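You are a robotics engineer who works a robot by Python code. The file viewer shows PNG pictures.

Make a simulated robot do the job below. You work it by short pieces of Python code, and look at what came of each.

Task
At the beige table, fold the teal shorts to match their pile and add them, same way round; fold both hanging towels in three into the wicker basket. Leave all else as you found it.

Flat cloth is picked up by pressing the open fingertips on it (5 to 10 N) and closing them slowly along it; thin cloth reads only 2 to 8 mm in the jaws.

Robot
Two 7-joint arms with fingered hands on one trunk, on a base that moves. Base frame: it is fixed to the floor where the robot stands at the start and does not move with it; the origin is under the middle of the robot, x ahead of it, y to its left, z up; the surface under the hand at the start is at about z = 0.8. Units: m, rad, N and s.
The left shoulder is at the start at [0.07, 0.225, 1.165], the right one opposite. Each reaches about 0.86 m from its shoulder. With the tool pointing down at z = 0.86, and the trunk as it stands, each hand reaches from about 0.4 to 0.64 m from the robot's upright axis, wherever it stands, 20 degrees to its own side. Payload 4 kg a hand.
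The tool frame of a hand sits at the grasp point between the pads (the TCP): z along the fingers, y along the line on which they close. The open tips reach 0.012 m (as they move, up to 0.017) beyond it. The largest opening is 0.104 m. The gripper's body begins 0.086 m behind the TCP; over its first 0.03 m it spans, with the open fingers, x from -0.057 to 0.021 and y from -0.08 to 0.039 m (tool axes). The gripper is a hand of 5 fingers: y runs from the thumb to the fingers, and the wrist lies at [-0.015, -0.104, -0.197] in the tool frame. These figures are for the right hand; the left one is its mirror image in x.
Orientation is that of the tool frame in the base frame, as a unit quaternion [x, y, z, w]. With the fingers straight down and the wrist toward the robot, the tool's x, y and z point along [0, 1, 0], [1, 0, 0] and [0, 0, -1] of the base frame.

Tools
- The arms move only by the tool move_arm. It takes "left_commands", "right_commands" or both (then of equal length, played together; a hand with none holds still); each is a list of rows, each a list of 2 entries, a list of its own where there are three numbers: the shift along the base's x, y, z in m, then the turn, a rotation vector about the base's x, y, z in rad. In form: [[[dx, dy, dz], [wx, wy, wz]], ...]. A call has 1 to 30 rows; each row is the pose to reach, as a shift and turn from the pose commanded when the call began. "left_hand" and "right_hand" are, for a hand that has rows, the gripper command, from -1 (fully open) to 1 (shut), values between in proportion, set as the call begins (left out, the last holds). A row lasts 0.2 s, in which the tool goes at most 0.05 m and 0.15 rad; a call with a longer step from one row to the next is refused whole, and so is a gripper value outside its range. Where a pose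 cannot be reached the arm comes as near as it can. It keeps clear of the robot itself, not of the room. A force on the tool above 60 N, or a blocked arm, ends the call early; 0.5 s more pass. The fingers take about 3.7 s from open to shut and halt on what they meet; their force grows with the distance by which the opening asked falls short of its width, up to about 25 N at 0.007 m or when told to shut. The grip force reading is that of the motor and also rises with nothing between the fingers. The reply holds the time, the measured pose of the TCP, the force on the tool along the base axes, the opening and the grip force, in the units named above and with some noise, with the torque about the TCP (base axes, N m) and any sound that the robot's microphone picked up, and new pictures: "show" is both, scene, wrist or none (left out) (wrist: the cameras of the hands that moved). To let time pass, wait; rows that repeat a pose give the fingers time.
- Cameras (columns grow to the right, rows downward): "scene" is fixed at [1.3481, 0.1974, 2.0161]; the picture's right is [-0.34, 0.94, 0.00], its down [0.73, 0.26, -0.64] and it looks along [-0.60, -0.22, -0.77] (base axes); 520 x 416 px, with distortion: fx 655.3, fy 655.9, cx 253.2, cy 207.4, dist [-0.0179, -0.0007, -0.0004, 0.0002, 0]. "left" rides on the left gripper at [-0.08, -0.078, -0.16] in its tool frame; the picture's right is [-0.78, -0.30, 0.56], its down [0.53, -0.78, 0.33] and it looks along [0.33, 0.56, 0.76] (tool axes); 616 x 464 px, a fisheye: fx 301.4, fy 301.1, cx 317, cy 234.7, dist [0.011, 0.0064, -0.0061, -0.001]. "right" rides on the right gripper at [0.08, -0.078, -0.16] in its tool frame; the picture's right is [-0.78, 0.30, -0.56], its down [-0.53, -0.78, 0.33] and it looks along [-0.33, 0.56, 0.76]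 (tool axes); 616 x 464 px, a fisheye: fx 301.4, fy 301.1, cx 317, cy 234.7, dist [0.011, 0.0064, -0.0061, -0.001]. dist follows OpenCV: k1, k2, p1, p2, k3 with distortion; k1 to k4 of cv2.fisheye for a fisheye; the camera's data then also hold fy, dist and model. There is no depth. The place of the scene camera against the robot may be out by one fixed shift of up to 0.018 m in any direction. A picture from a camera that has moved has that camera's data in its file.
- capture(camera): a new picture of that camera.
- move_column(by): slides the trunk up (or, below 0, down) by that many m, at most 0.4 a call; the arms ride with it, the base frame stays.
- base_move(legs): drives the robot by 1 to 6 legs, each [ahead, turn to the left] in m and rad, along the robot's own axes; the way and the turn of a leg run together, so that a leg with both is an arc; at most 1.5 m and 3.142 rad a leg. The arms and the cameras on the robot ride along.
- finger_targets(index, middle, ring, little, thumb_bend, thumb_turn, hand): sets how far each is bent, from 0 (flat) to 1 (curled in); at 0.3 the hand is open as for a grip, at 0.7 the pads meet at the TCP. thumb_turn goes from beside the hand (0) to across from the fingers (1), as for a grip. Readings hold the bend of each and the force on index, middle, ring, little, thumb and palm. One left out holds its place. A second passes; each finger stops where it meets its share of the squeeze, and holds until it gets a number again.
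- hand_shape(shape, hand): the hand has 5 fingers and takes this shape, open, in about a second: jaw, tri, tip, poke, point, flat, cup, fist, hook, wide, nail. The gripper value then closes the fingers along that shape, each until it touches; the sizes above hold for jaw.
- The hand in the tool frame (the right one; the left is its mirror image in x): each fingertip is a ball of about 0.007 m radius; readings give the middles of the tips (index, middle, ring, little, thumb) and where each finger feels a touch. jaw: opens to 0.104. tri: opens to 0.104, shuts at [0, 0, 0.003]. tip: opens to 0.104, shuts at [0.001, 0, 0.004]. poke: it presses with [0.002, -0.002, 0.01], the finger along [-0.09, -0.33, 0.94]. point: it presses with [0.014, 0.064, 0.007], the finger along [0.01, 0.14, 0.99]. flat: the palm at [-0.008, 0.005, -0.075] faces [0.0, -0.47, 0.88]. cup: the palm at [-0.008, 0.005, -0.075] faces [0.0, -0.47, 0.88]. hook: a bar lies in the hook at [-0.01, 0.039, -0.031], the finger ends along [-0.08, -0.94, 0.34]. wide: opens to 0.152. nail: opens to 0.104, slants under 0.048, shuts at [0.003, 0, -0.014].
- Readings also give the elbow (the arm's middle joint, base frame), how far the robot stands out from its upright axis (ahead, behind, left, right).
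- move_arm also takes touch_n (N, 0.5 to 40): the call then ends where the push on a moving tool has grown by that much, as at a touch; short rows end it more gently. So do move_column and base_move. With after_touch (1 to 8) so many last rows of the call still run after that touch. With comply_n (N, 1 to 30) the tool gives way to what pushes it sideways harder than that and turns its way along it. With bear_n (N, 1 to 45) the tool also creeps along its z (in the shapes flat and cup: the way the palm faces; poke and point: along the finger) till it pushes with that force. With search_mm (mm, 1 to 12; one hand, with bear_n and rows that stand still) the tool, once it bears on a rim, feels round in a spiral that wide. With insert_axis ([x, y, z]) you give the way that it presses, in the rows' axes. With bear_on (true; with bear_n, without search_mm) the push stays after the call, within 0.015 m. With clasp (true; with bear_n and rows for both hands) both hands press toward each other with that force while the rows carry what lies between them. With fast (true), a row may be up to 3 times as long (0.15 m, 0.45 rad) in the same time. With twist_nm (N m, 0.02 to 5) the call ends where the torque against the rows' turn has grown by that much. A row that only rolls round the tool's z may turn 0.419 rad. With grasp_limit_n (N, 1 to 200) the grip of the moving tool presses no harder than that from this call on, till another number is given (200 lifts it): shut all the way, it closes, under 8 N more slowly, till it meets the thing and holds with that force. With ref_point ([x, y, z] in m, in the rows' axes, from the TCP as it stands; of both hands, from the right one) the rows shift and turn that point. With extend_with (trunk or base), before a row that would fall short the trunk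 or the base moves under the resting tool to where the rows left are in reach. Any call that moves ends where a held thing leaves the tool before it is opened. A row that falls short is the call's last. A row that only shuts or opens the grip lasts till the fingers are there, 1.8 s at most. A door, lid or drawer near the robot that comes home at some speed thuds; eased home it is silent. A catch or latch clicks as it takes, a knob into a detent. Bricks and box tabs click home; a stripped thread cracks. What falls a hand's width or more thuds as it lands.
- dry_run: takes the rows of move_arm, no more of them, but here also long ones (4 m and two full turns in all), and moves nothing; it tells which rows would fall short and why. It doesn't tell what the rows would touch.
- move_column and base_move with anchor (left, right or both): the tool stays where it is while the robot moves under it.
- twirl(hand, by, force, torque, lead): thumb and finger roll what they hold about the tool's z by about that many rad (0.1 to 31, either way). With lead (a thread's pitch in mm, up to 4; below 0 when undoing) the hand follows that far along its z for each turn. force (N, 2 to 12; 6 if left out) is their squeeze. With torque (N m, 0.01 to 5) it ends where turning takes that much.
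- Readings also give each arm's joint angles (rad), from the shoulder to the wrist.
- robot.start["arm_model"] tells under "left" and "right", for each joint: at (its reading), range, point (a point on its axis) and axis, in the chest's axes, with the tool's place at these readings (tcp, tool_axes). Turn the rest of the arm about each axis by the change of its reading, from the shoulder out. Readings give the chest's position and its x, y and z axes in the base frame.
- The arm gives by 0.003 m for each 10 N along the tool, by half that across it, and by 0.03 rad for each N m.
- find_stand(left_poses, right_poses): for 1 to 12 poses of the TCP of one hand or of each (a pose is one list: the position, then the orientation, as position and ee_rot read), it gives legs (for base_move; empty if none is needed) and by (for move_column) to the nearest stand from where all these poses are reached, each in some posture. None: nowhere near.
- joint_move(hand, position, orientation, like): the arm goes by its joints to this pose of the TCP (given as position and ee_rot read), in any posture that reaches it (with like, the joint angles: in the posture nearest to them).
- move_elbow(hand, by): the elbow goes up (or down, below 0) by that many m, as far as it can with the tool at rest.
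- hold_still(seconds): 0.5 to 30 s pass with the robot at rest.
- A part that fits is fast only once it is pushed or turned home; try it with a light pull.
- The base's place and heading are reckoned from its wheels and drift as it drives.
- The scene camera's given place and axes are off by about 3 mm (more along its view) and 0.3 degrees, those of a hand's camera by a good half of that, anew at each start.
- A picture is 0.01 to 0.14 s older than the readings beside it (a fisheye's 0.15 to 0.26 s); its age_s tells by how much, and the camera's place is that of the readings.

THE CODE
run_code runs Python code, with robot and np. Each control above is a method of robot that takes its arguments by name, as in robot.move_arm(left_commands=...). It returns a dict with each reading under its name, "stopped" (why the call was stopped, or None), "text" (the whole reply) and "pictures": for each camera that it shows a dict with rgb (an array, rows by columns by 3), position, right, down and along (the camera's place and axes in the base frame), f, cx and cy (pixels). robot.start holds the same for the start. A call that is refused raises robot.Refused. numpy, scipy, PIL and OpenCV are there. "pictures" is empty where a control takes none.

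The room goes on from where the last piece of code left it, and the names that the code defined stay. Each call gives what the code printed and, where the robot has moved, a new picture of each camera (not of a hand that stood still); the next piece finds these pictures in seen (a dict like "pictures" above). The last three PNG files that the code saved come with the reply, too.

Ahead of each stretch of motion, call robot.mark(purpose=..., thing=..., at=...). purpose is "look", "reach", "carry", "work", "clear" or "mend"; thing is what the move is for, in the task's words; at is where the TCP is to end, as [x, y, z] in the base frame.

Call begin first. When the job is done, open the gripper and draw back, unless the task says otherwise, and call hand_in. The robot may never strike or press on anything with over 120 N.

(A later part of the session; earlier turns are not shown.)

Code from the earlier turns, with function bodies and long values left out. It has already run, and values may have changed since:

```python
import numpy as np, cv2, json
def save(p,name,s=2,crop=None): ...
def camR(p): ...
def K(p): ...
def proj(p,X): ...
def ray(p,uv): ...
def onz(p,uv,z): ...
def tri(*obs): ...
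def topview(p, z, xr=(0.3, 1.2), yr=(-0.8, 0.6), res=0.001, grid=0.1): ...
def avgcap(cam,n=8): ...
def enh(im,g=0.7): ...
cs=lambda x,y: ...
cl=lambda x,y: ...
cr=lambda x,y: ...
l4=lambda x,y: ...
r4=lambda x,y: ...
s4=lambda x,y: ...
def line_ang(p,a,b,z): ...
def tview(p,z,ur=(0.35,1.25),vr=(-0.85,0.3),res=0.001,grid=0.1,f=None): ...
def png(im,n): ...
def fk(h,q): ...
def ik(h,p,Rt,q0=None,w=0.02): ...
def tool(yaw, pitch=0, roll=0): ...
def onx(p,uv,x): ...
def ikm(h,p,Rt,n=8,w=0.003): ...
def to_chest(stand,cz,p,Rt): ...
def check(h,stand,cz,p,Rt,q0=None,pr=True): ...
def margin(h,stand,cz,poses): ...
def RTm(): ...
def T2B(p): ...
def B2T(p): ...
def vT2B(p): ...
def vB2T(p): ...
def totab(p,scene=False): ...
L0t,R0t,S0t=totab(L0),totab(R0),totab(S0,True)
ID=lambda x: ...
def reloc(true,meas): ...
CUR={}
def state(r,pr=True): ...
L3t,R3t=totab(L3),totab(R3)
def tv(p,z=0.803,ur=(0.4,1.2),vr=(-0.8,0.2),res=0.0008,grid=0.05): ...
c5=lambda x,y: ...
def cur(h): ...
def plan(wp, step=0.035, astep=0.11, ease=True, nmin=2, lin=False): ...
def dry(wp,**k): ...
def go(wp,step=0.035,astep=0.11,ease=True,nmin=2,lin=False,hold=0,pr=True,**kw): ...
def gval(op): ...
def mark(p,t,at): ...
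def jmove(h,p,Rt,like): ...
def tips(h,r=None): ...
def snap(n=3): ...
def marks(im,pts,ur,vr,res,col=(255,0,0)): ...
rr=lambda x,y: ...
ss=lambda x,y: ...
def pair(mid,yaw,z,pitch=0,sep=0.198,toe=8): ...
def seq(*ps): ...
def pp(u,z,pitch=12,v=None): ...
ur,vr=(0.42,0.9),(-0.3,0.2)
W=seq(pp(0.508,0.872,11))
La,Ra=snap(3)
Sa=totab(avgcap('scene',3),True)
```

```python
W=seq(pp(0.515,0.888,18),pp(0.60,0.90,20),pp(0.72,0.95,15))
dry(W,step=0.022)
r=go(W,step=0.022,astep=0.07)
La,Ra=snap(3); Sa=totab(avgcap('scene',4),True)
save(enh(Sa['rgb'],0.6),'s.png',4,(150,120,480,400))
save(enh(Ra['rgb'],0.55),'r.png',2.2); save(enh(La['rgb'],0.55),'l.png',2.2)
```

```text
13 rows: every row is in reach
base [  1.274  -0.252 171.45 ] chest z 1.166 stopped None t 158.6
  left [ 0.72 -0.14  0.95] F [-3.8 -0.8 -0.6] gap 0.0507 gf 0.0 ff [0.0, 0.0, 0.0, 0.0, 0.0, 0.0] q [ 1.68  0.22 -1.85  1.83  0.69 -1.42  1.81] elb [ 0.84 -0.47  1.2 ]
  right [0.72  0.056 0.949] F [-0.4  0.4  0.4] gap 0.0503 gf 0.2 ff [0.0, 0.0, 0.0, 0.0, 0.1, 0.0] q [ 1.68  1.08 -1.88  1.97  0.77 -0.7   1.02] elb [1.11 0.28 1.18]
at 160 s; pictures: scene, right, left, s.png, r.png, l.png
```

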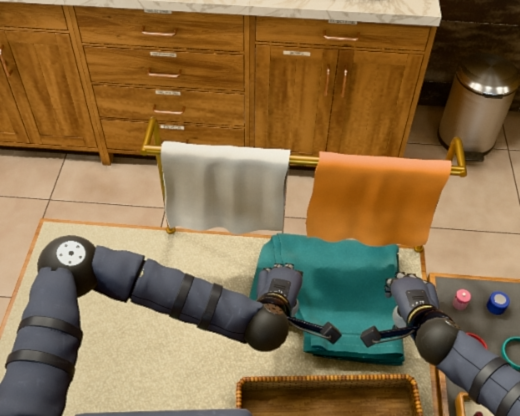

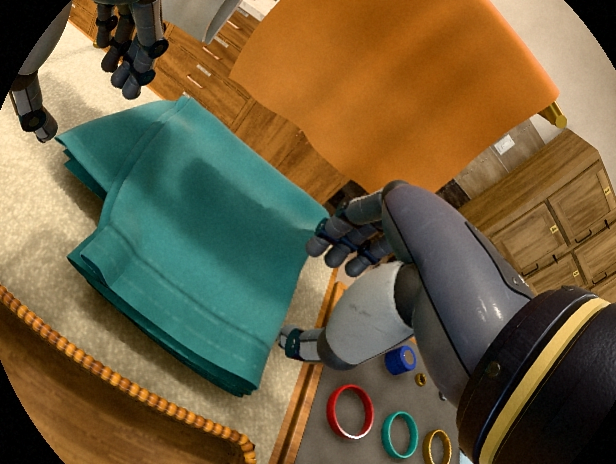

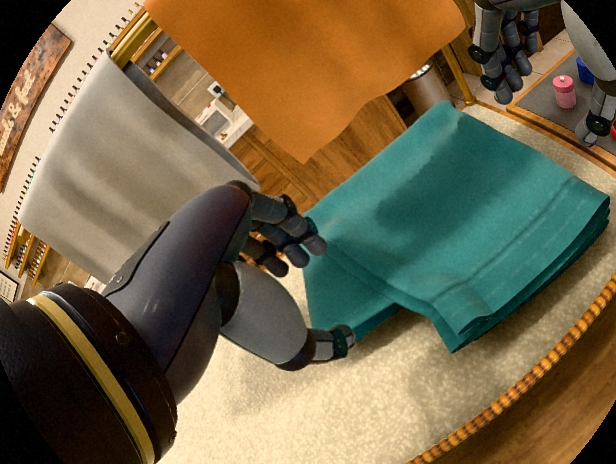

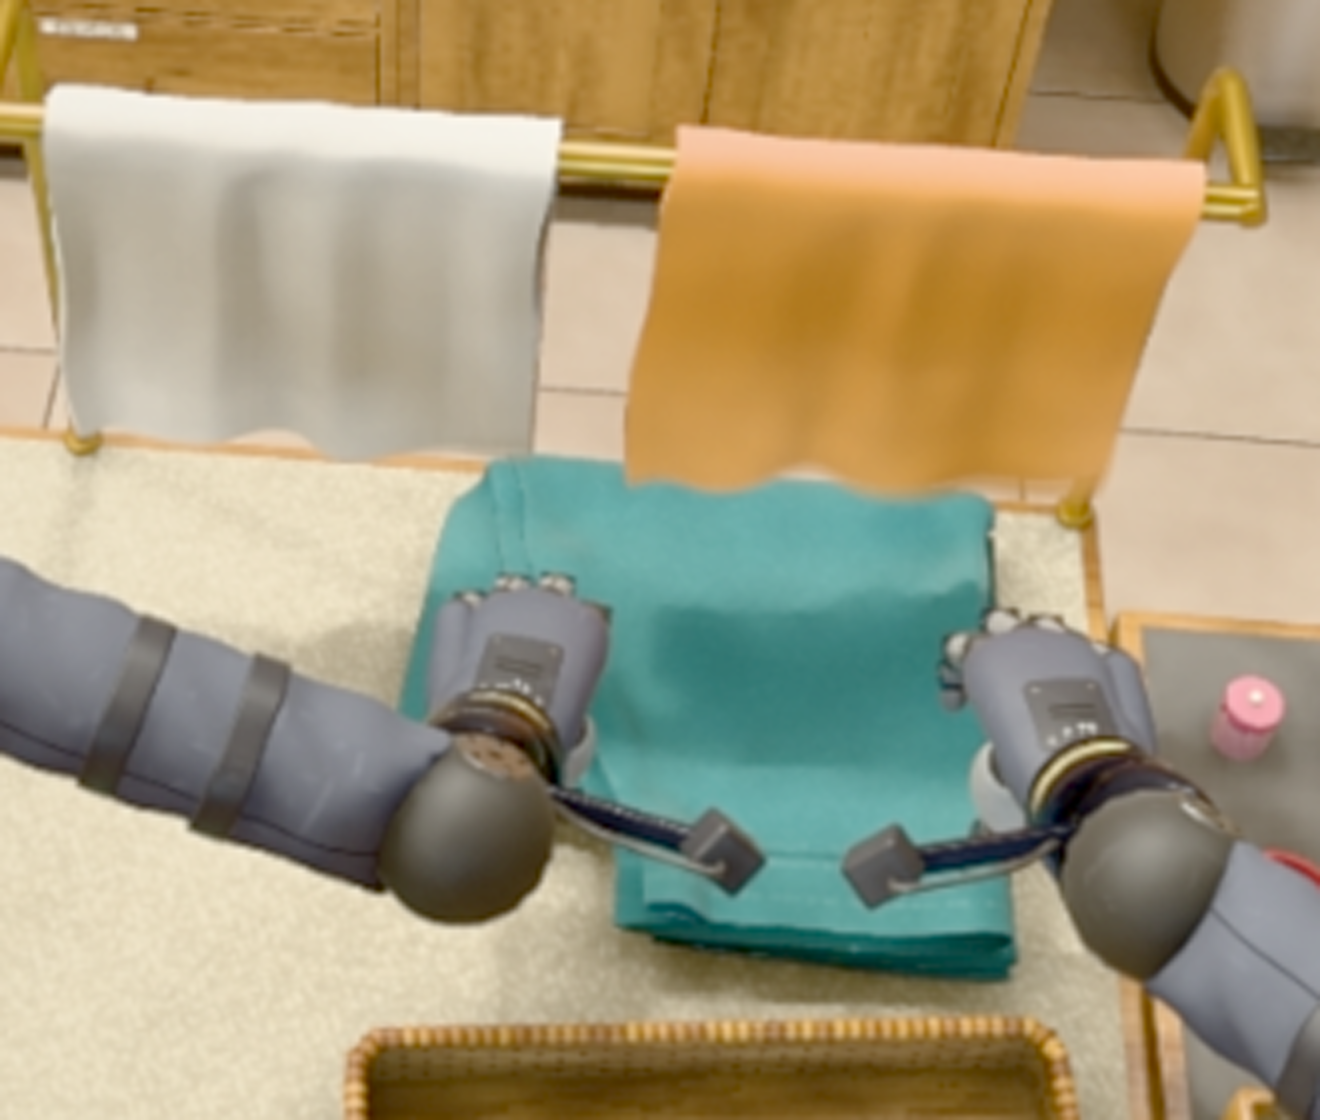

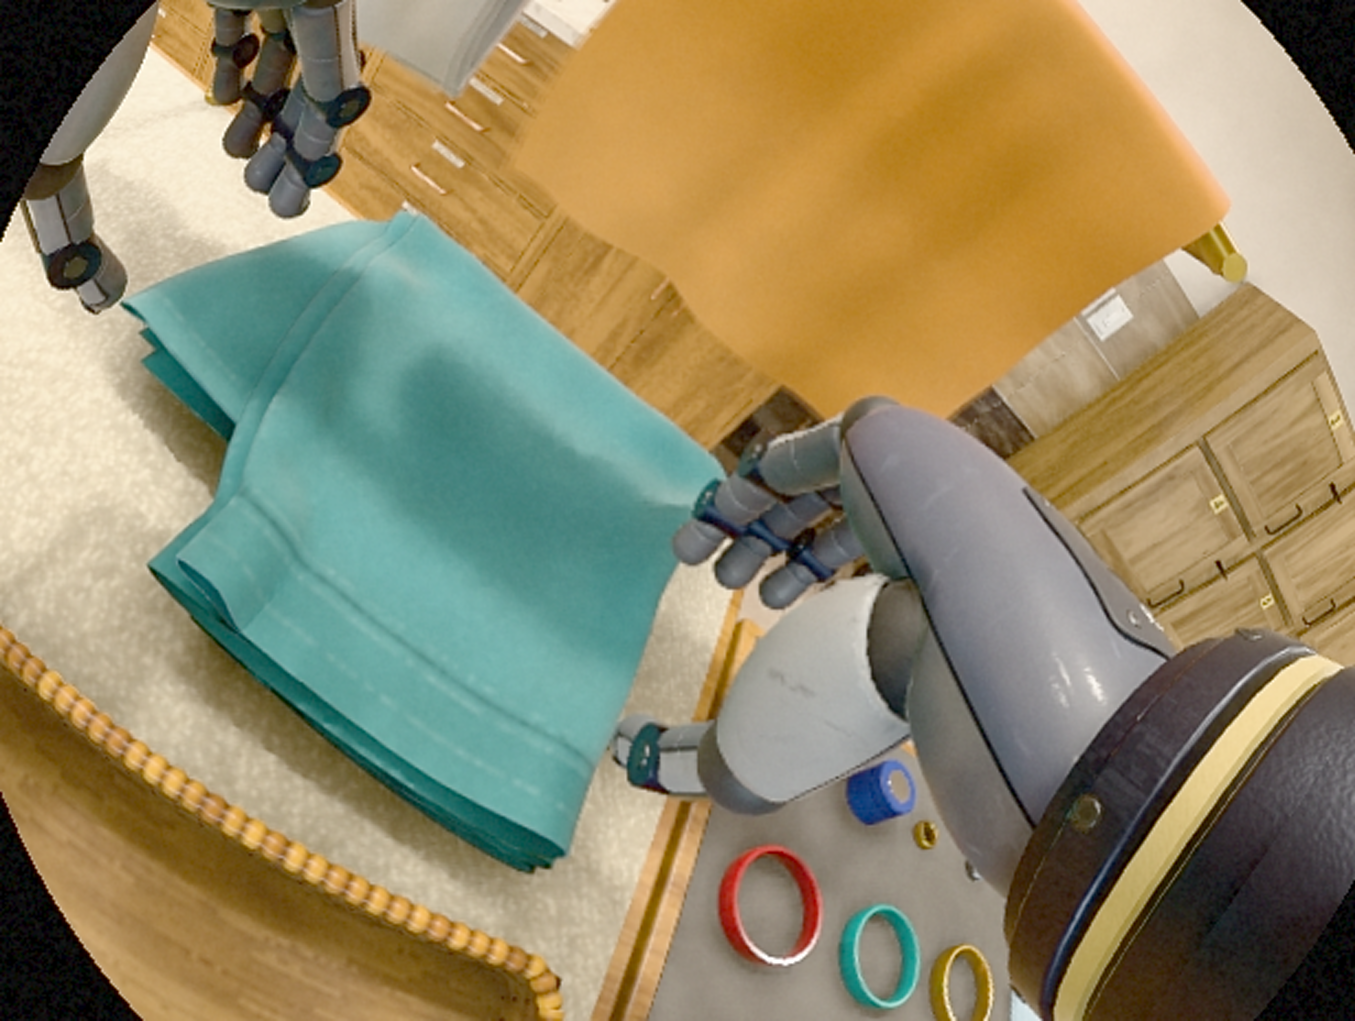

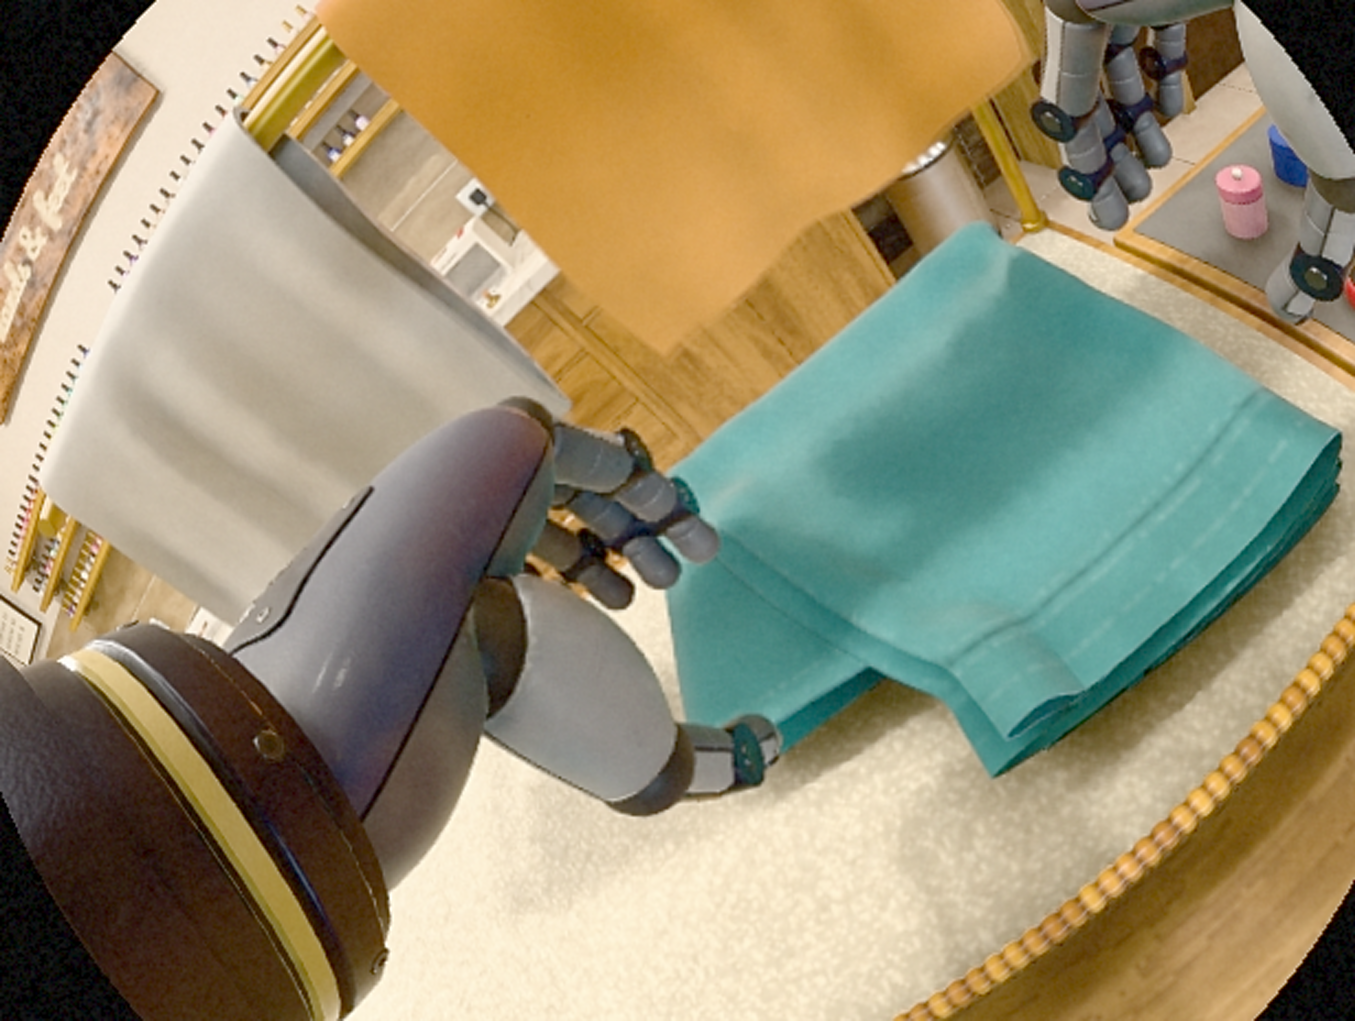

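```python
def fview(p,u,vr=(-0.47,0.19),zr=(0.9,1.25),res=0.0005,grid=0.025):
    zs=np.arange(zr[1],zr[0],-res); vs=np.arange(vr[0],vr[1],res)
    Zz,V=np.meshgrid(zs,vs,indexing='ij')
    uv=proj(p,np.stack([np.full_like(V,u),V,Zz],-1)).astype(np.float32)
    im=enh(cv2.remap(p['rgb'],uv[...,0],uv[...,1],cv2.INTER_CUBIC)); ov=im.copy()
    gz=np.arange(np.ceil(zr[0]/grid)*grid,zr[1],grid); gv=np.arange(np.ceil(vr[0]/grid)*grid,vr[1],grid)
    for z in gz: r_=int(round((zr[1]-z)/res)); cv2.line(ov,(0,r_),(im.shape[1],r_),(0,255,255),1)
    for v in gv: c=int(round((v-vr[0])/res)); cv2.line(ov,(c,0),(c,im.shape[0]),(0,255,255),1)
    im=cv2.addWeighted(im,0.75,ov,0.25,0)
    for z in gz: cv2.putText(im,'%.3f'%z,(2,int(round((zr[1]-z)/res))-2),0,0.45,(255,0,0),1)
    for v in gv[::2]: cv2.putText(im,'%.3f'%v,(int(round((v-vr[0])/res))+2,14),0,0.45,(255,0,0),1)
    return im
png(np.vstack([fview(R3t,0.57),fview(Sa,0.57)]),'a.png')
png(np.vstack([fview(R0t,0.545),fview(L0t,0.545)]),'b.png')
def pair(mid,yaw,z,pitch=0,sep=0.198,toe=8,roll=0):
    lf=np.array([-np.sin(np.radians(yaw)),np.cos(np.radians(yaw)),0]); m=np.array([mid[0],mid[1],z])
    return {'right':(m-lf*sep/2,tool(yaw+toe,pitch,roll)),'left':(m+lf*sep/2,tool(yaw-toe,pitch,-roll))}
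P=pair((0.558,-0.278),180,1.18,0,0.172,6,6)
print([P[h][0]+P[h][1]@np.array([0.08 if h=='right' else -0.08,-0.078,-0.16]) for h in P])
for vmid in (-0.278,0.0):
  for z,u in ((1.18,0.558),(1.25,0.558),(1.25,0.75)):
    P=pair((u,vmid),180,z,0,0.172,6,6)
    for h in P: check(h,CUR['stand'],1.166,*P[h],CUR['r'][h+'_joint angles'])
```

```text
[array([ 0.642, -0.246,  1.347]), array([ 0.642, -0.31 ,  1.347])]
right [ 0.56 -0.19  1.18] err 0.000 0.00 q [ 1.88 -0.1  -1.39  0.51  1.44 -1.28  0.42] marg 0.30 j2 elbow [ 0.38 -0.17  1.27]
left [ 0.56 -0.36  1.18] err 0.000 0.00 q [ 1.86  0.6  -1.39  1.17  1.36 -1.4   0.65] marg 0.61 j6 elbow [0.34 0.39 1.25]
right [ 0.56 -0.19  1.25] err 0.006 0.04 q [ 2.02 -0.27 -1.29  0.13  1.44 -1.33  0.22] marg 0.09 j4 elbow [ 0.35 -0.12  1.31]
left [ 0.56 -0.36  1.25] err 0.000 0.00 q [ 1.96  0.49 -1.33  0.96  1.36 -1.51  0.54] marg 0.50 j6 elbow [0.35 0.36 1.28]
right [ 0.75 -0.19  1.25] err 0.000 0.00 q [ 2.16  0.34 -1.48  1.51  1.63 -1.43  1.01] marg 0.57 j6 elbow [ 0.33 -0.32  1.34]
left [ 0.75 -0.36  1.25] err 0.000 0.00 q [ 2.07  0.83 -1.29  1.8   1.54 -1.71  1.05] marg 0.30 j6 elbow [0.27 0.46 1.28]
right [0.56 0.09 1.18] err 0.000 0.00 q [ 1.85  0.3  -1.31  0.42  1.53 -1.33 -0.09] marg 0.38 j4 elbow [ 0.38 -0.3   1.26]
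left [ 0.56 -0.09  1.18] err 0.002 0.01 q [ 1.91 -0.34 -1.32  0.13  1.23 -1.29  0.57] marg 0.06 j2 elbow [0.36 0.1  1.27]
right [0.56 0.09 1.25] err 0.009 0.05 q [ 1.99  0.15 -1.26  0.13  1.5  -1.38 -0.21] marg 0.09 j4 elbow [ 0.37 -0.26  1.31]
left [ 0.56 -0.09  1.25] err 0.013 0.07 q [ 2.02 -0.32 -1.34  0.13  1.3  -1.32  0.55] marg 0.08 j2 elbow [0.34 0.1  1.3 ]
right [0.75 0.09 1.25] err 0.000 0.00 q [ 2.1   0.89 -1.47  1.47  1.71 -1.48  0.43] marg 0.53 j6 elbow [ 0.26 -0.47  1.28]
left [ 0.75 -0.09  1.25] err 0.000 0.00 q [ 2.04  0.04 -1.3   1.27  1.34 -1.71  1.28] marg 0.30 j6 elbow [0.36 0.22 1.32]
at 160 s; pictures: a.png, b.png
```

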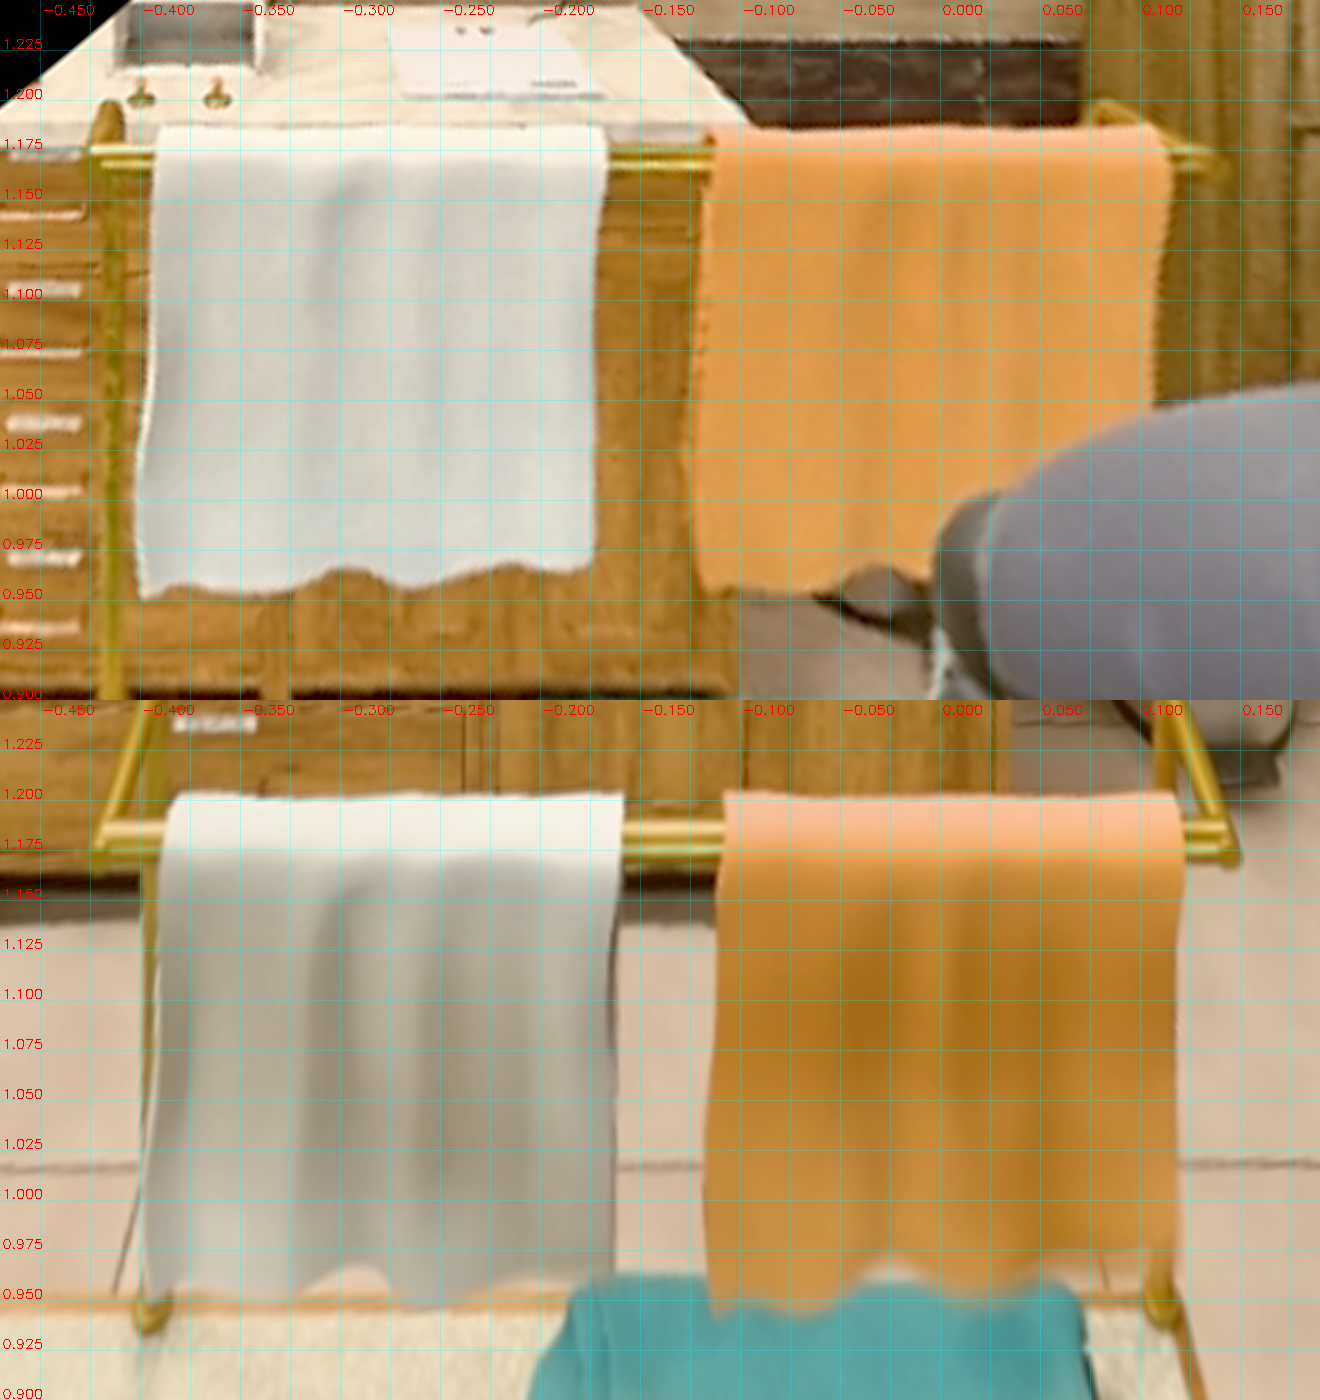

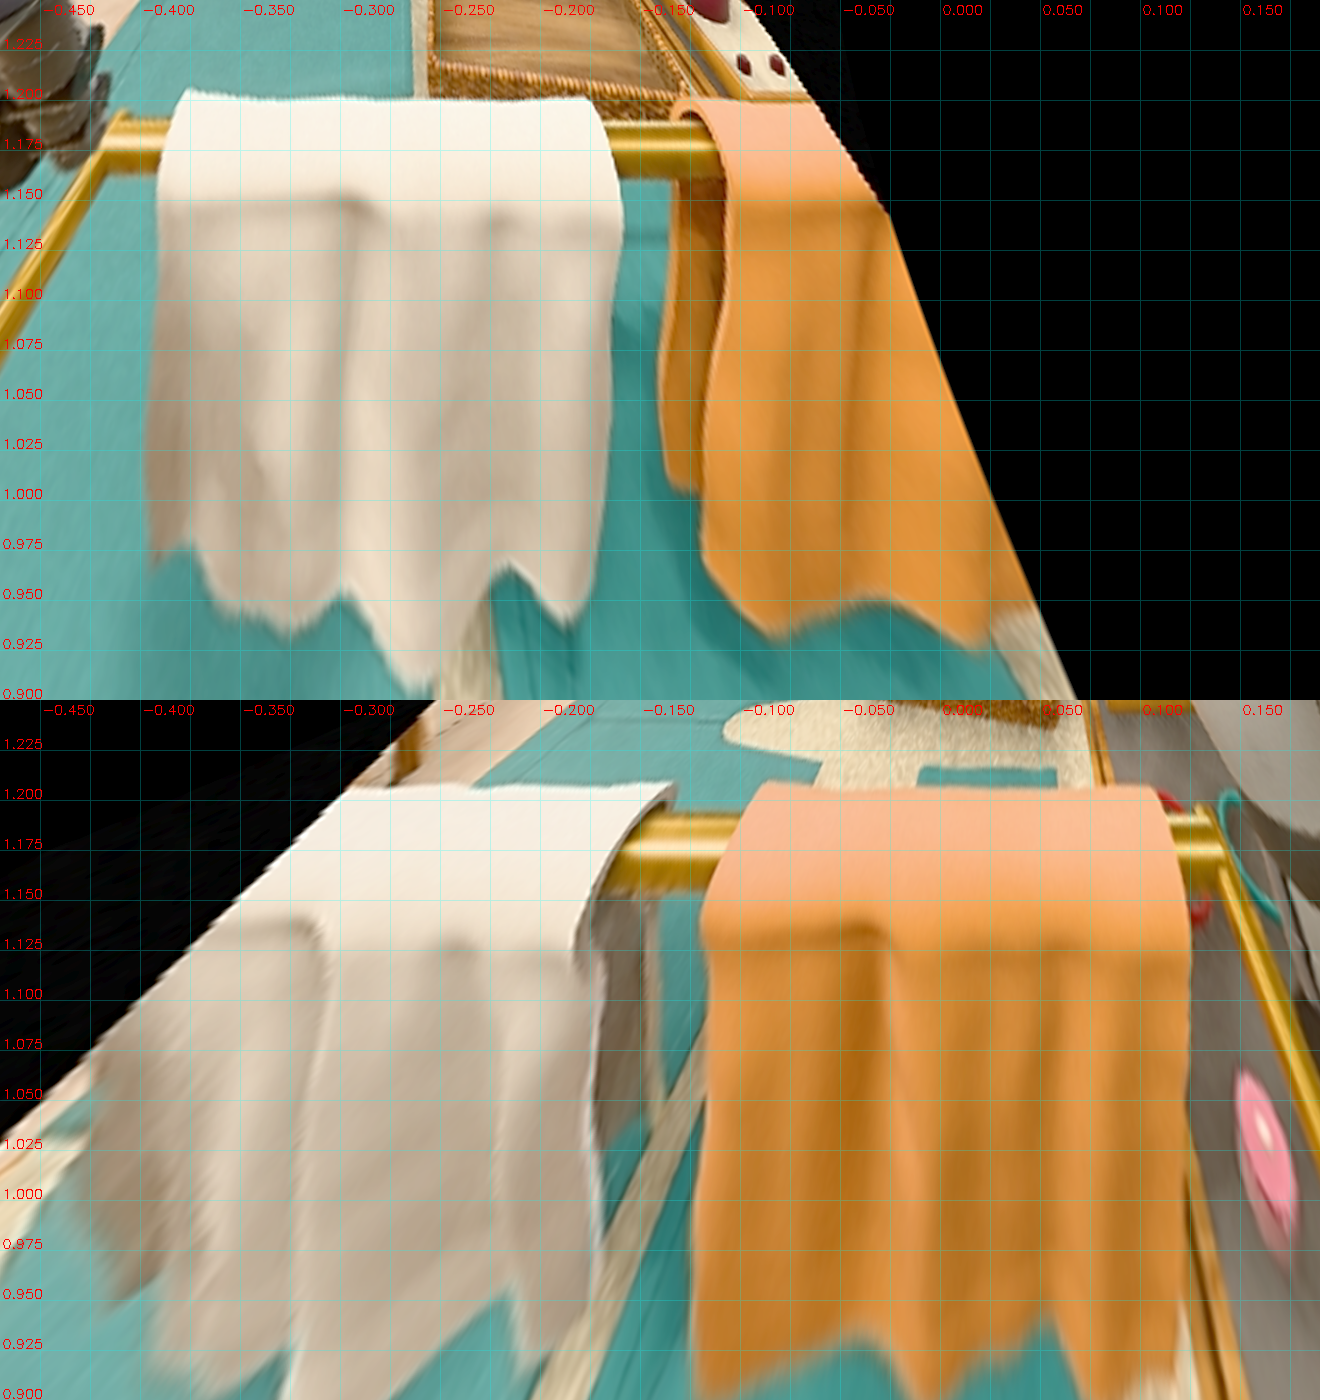

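```python
mark('reach','white towel',[0.557,-0.19,1.171])
r=robot.move_column(by=0.085); state(r,False)
W=seq(pair((0.71,-0.16),180,1.17,8,0.185,7,3),pair((0.65,-0.285),180,1.245,0,0.172,6,6))
dry(W)
r=go(W,left_hand=gval(0.05),right_hand=gval(0.05),pr=False)
r=robot.base_move(legs=[[0.06,0]]); state(r)
La,Ra=snap(4); Sa=totab(avgcap('scene',4),True)
save(enh(Ra['rgb'],0.7),'r.png',2.2); save(enh(La['rgb'],0.7),'l.png',2.2)
ur,vr=(0.42,0.68),(-0.48,0.0)
png(np.vstack([tv(Ra,1.166,ur,vr,0.0004,0.02),tv(La,1.166,ur,vr,0.0004,0.02)]),'a.png')
```

```text
12 rows: every row is in reach
base [  1.214  -0.25  171.393] chest z 1.251 stopped None t 165.8
  left [ 0.583 -0.362  1.24 ] F [-2.3  1.1 -0.2] gap 0.0507 gf 0.1 ff [0.1, 0.0, 0.0, 0.0, 0.0, 0.0] q [ 1.98  0.82 -1.55  1.66  1.43 -1.39  0.94] elb [ 0.86 -0.65  1.34]
  right [ 0.584 -0.19   1.241] F [-0.1  0.8  0.4] gap 0.0503 gf 0.1 ff [0.0, 0.0, 0.0, 0.0, 0.0, 0.0] q [ 2.    0.24 -1.63  1.29  1.54 -1.22  0.89] elb [0.89 0.09 1.38]
at 166 s; pictures: scene, right, left, r.png, l.png, a.png
```

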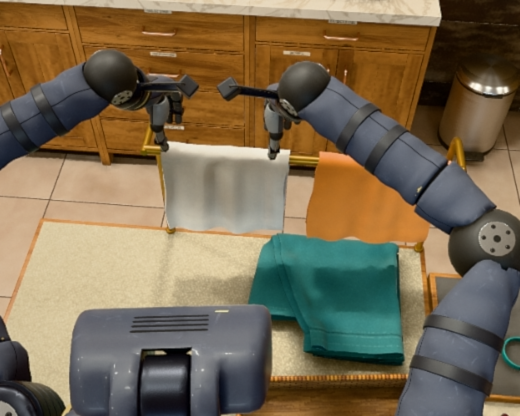

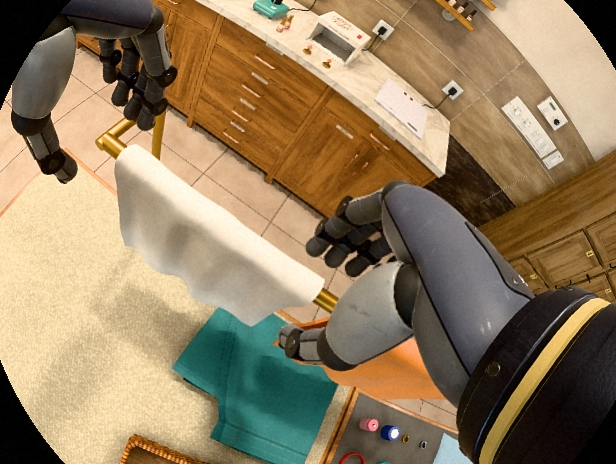

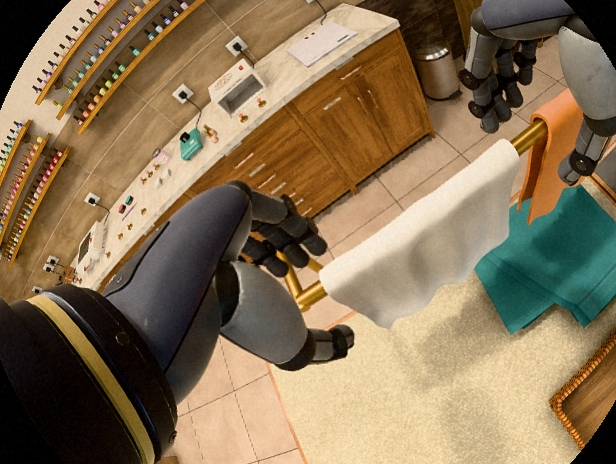

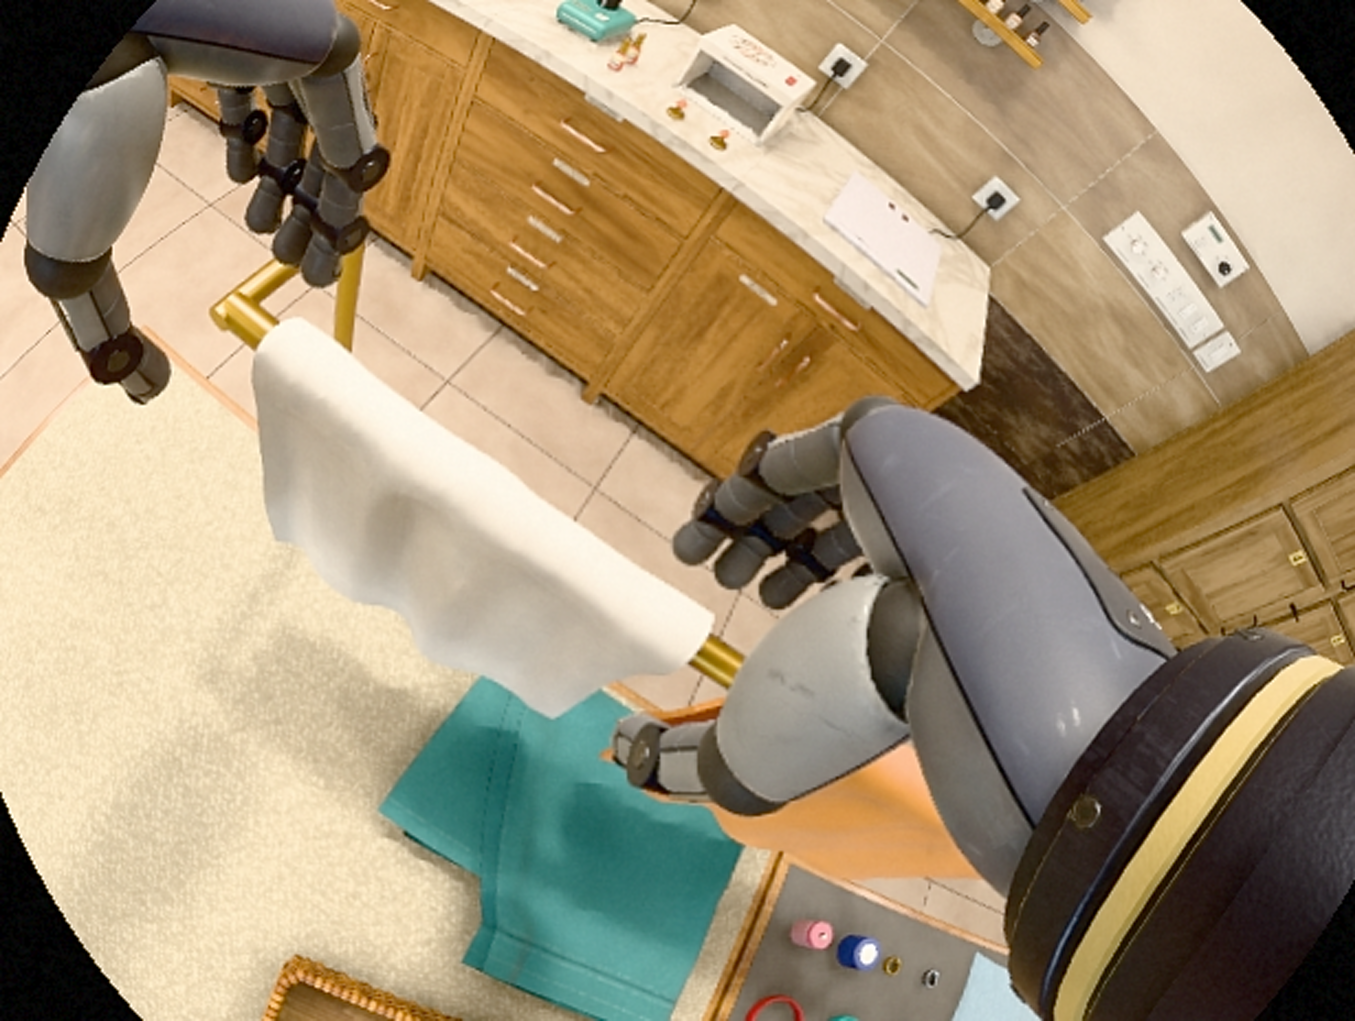

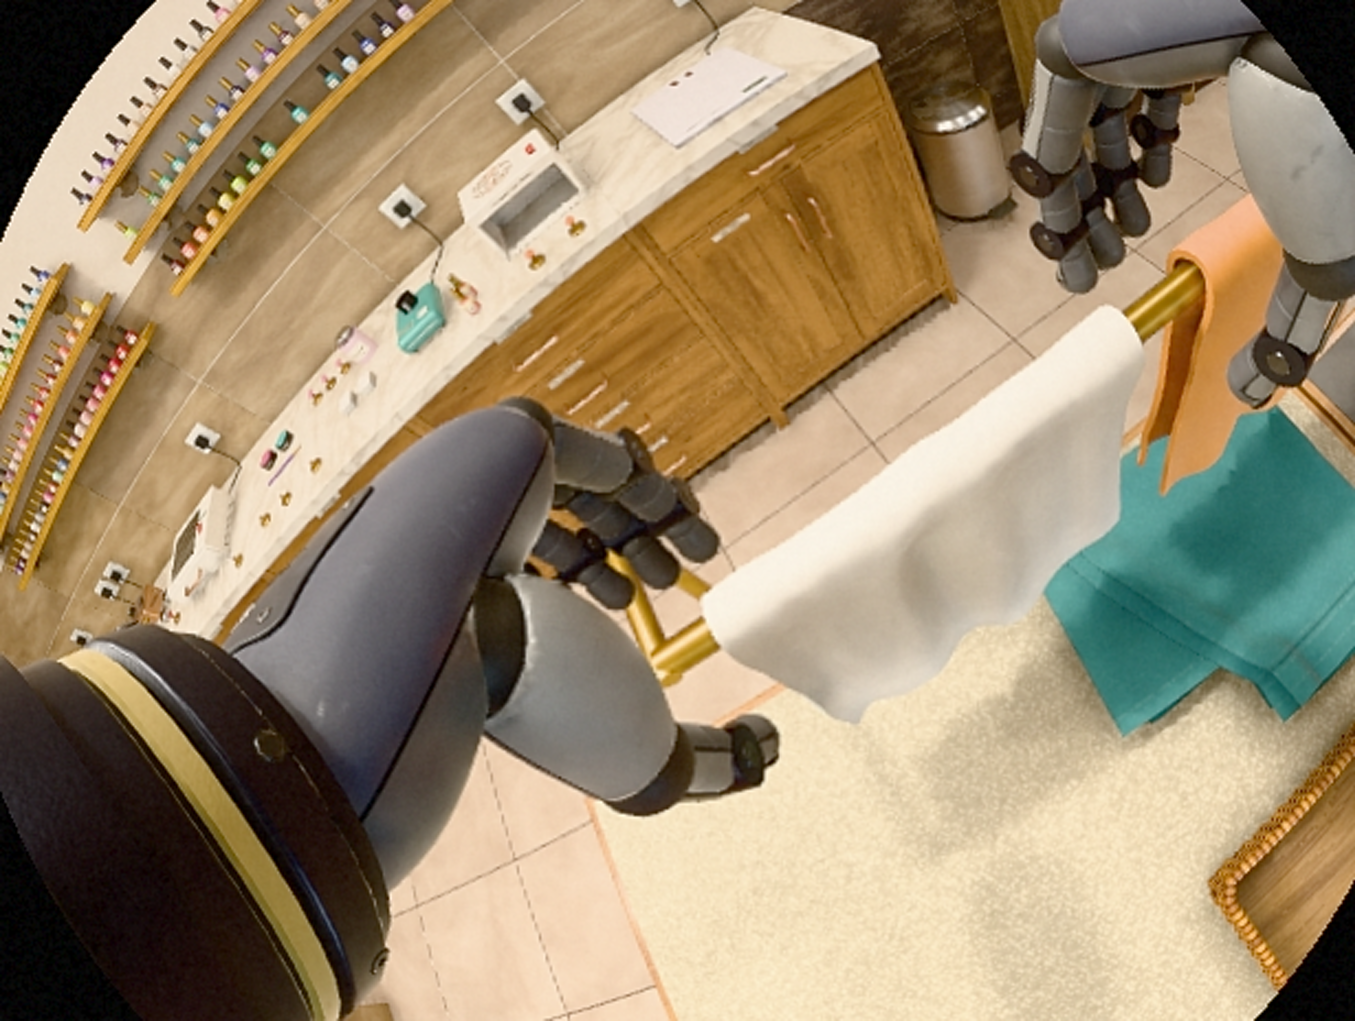

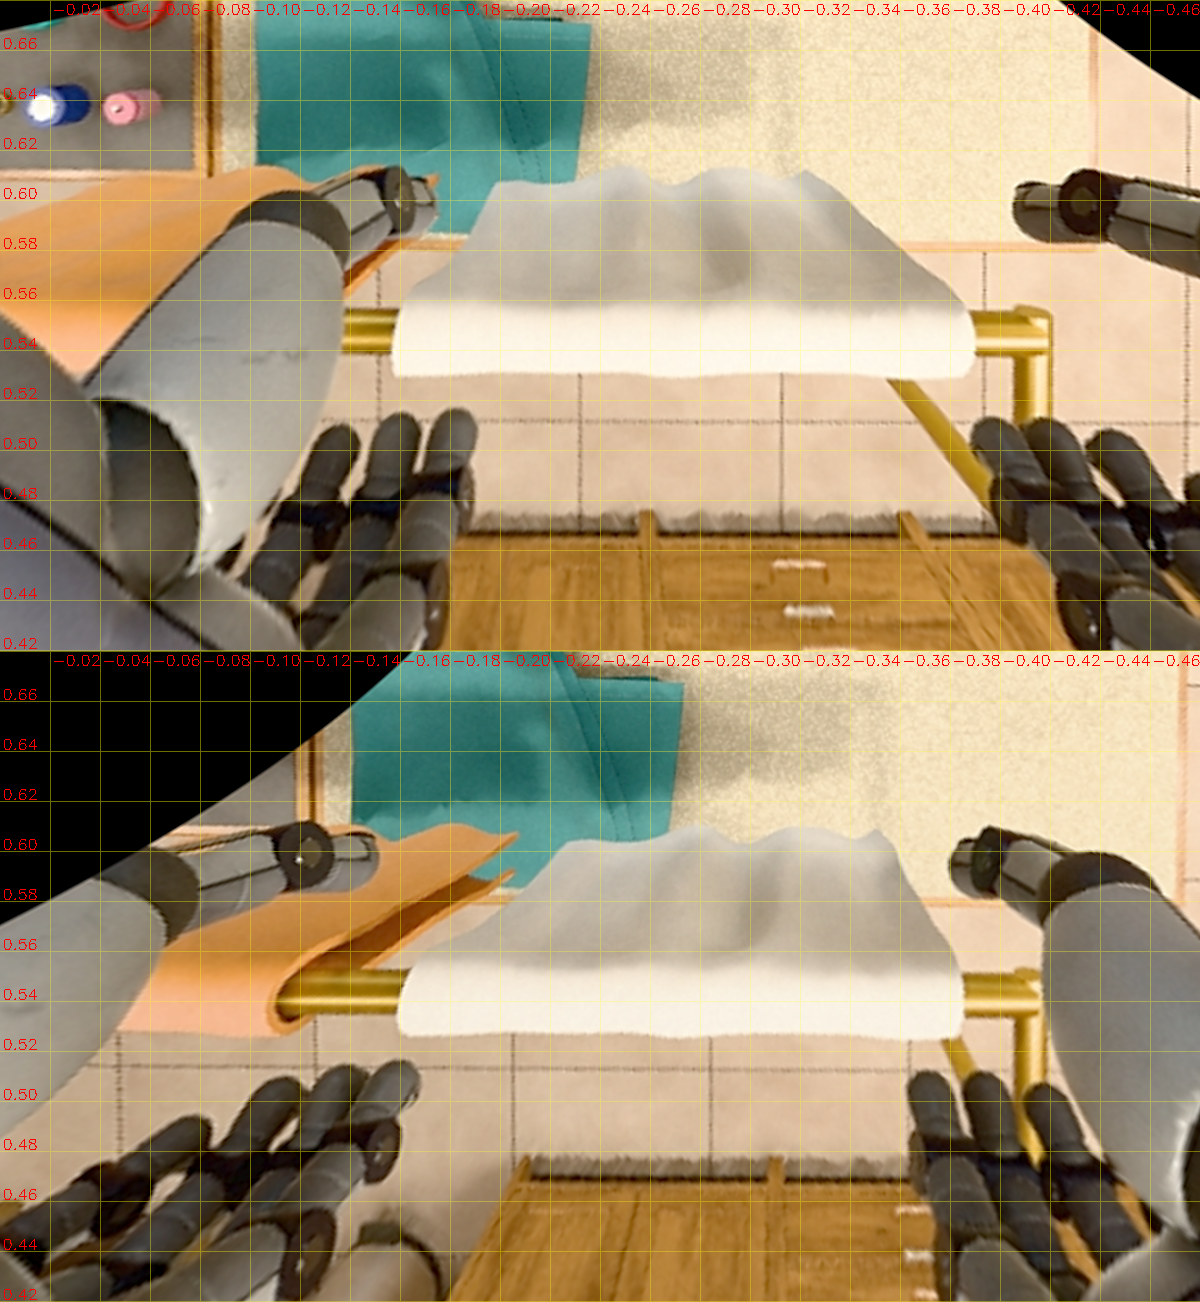

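```python
UB,ZB=0.546,1.167
def tp(u,z,pitch=0,v=-0.274,yaw=180,sep=0.172): return pair((u,v),yaw,z,pitch,sep,6,6)
W=seq(tp(UB,1.215),tp(UB,1.171))
r=go(W,step=0.015)
print(tips('left'),tips('right'))
La,Ra=snap(2)
save(enh(Ra['rgb'],0.7),'r.png',3,(0,0,440,420)); save(enh(La['rgb'],0.7),'l.png',3,(180,0,616,440))
```

```text
base [  1.214  -0.25  171.393] chest z 1.252 stopped None t 167.7
  left [ 0.554 -0.361  1.175] F [-0.6  1.1  1.2] gap 0.0507 gf 0.1 ff [0.0, 0.1, 0.0, 0.1, 0.0, 0.1] q [ 1.83  0.8  -1.58  1.6   1.32 -1.25  0.93] elb [ 0.84 -0.65  1.31]
  right [ 0.553 -0.189  1.175] F [ 0.4 -0.3  0.3] gap 0.0503 gf 0.1 ff [0.0, 0.0, 0.1, 0.0, 0.0, 0.0] q [ 1.87  0.2  -1.68  1.2   1.46 -1.1   0.86] elb [0.87 0.08 1.35]
[[ 0.521 -0.351  1.171]
 [ 0.52  -0.367  1.17 ]
 [ 0.52  -0.385  1.172]
 [ 0.515 -0.401  1.182]
 [ 0.587 -0.364  1.172]] [[ 0.523 -0.199  1.172]
 [ 0.52  -0.183  1.17 ]
 [ 0.518 -0.166  1.172]
 [ 0.515 -0.149  1.183]
 [ 0.586 -0.186  1.173]]
at 168 s; pictures: scene, right, left, r.png, l.png
```

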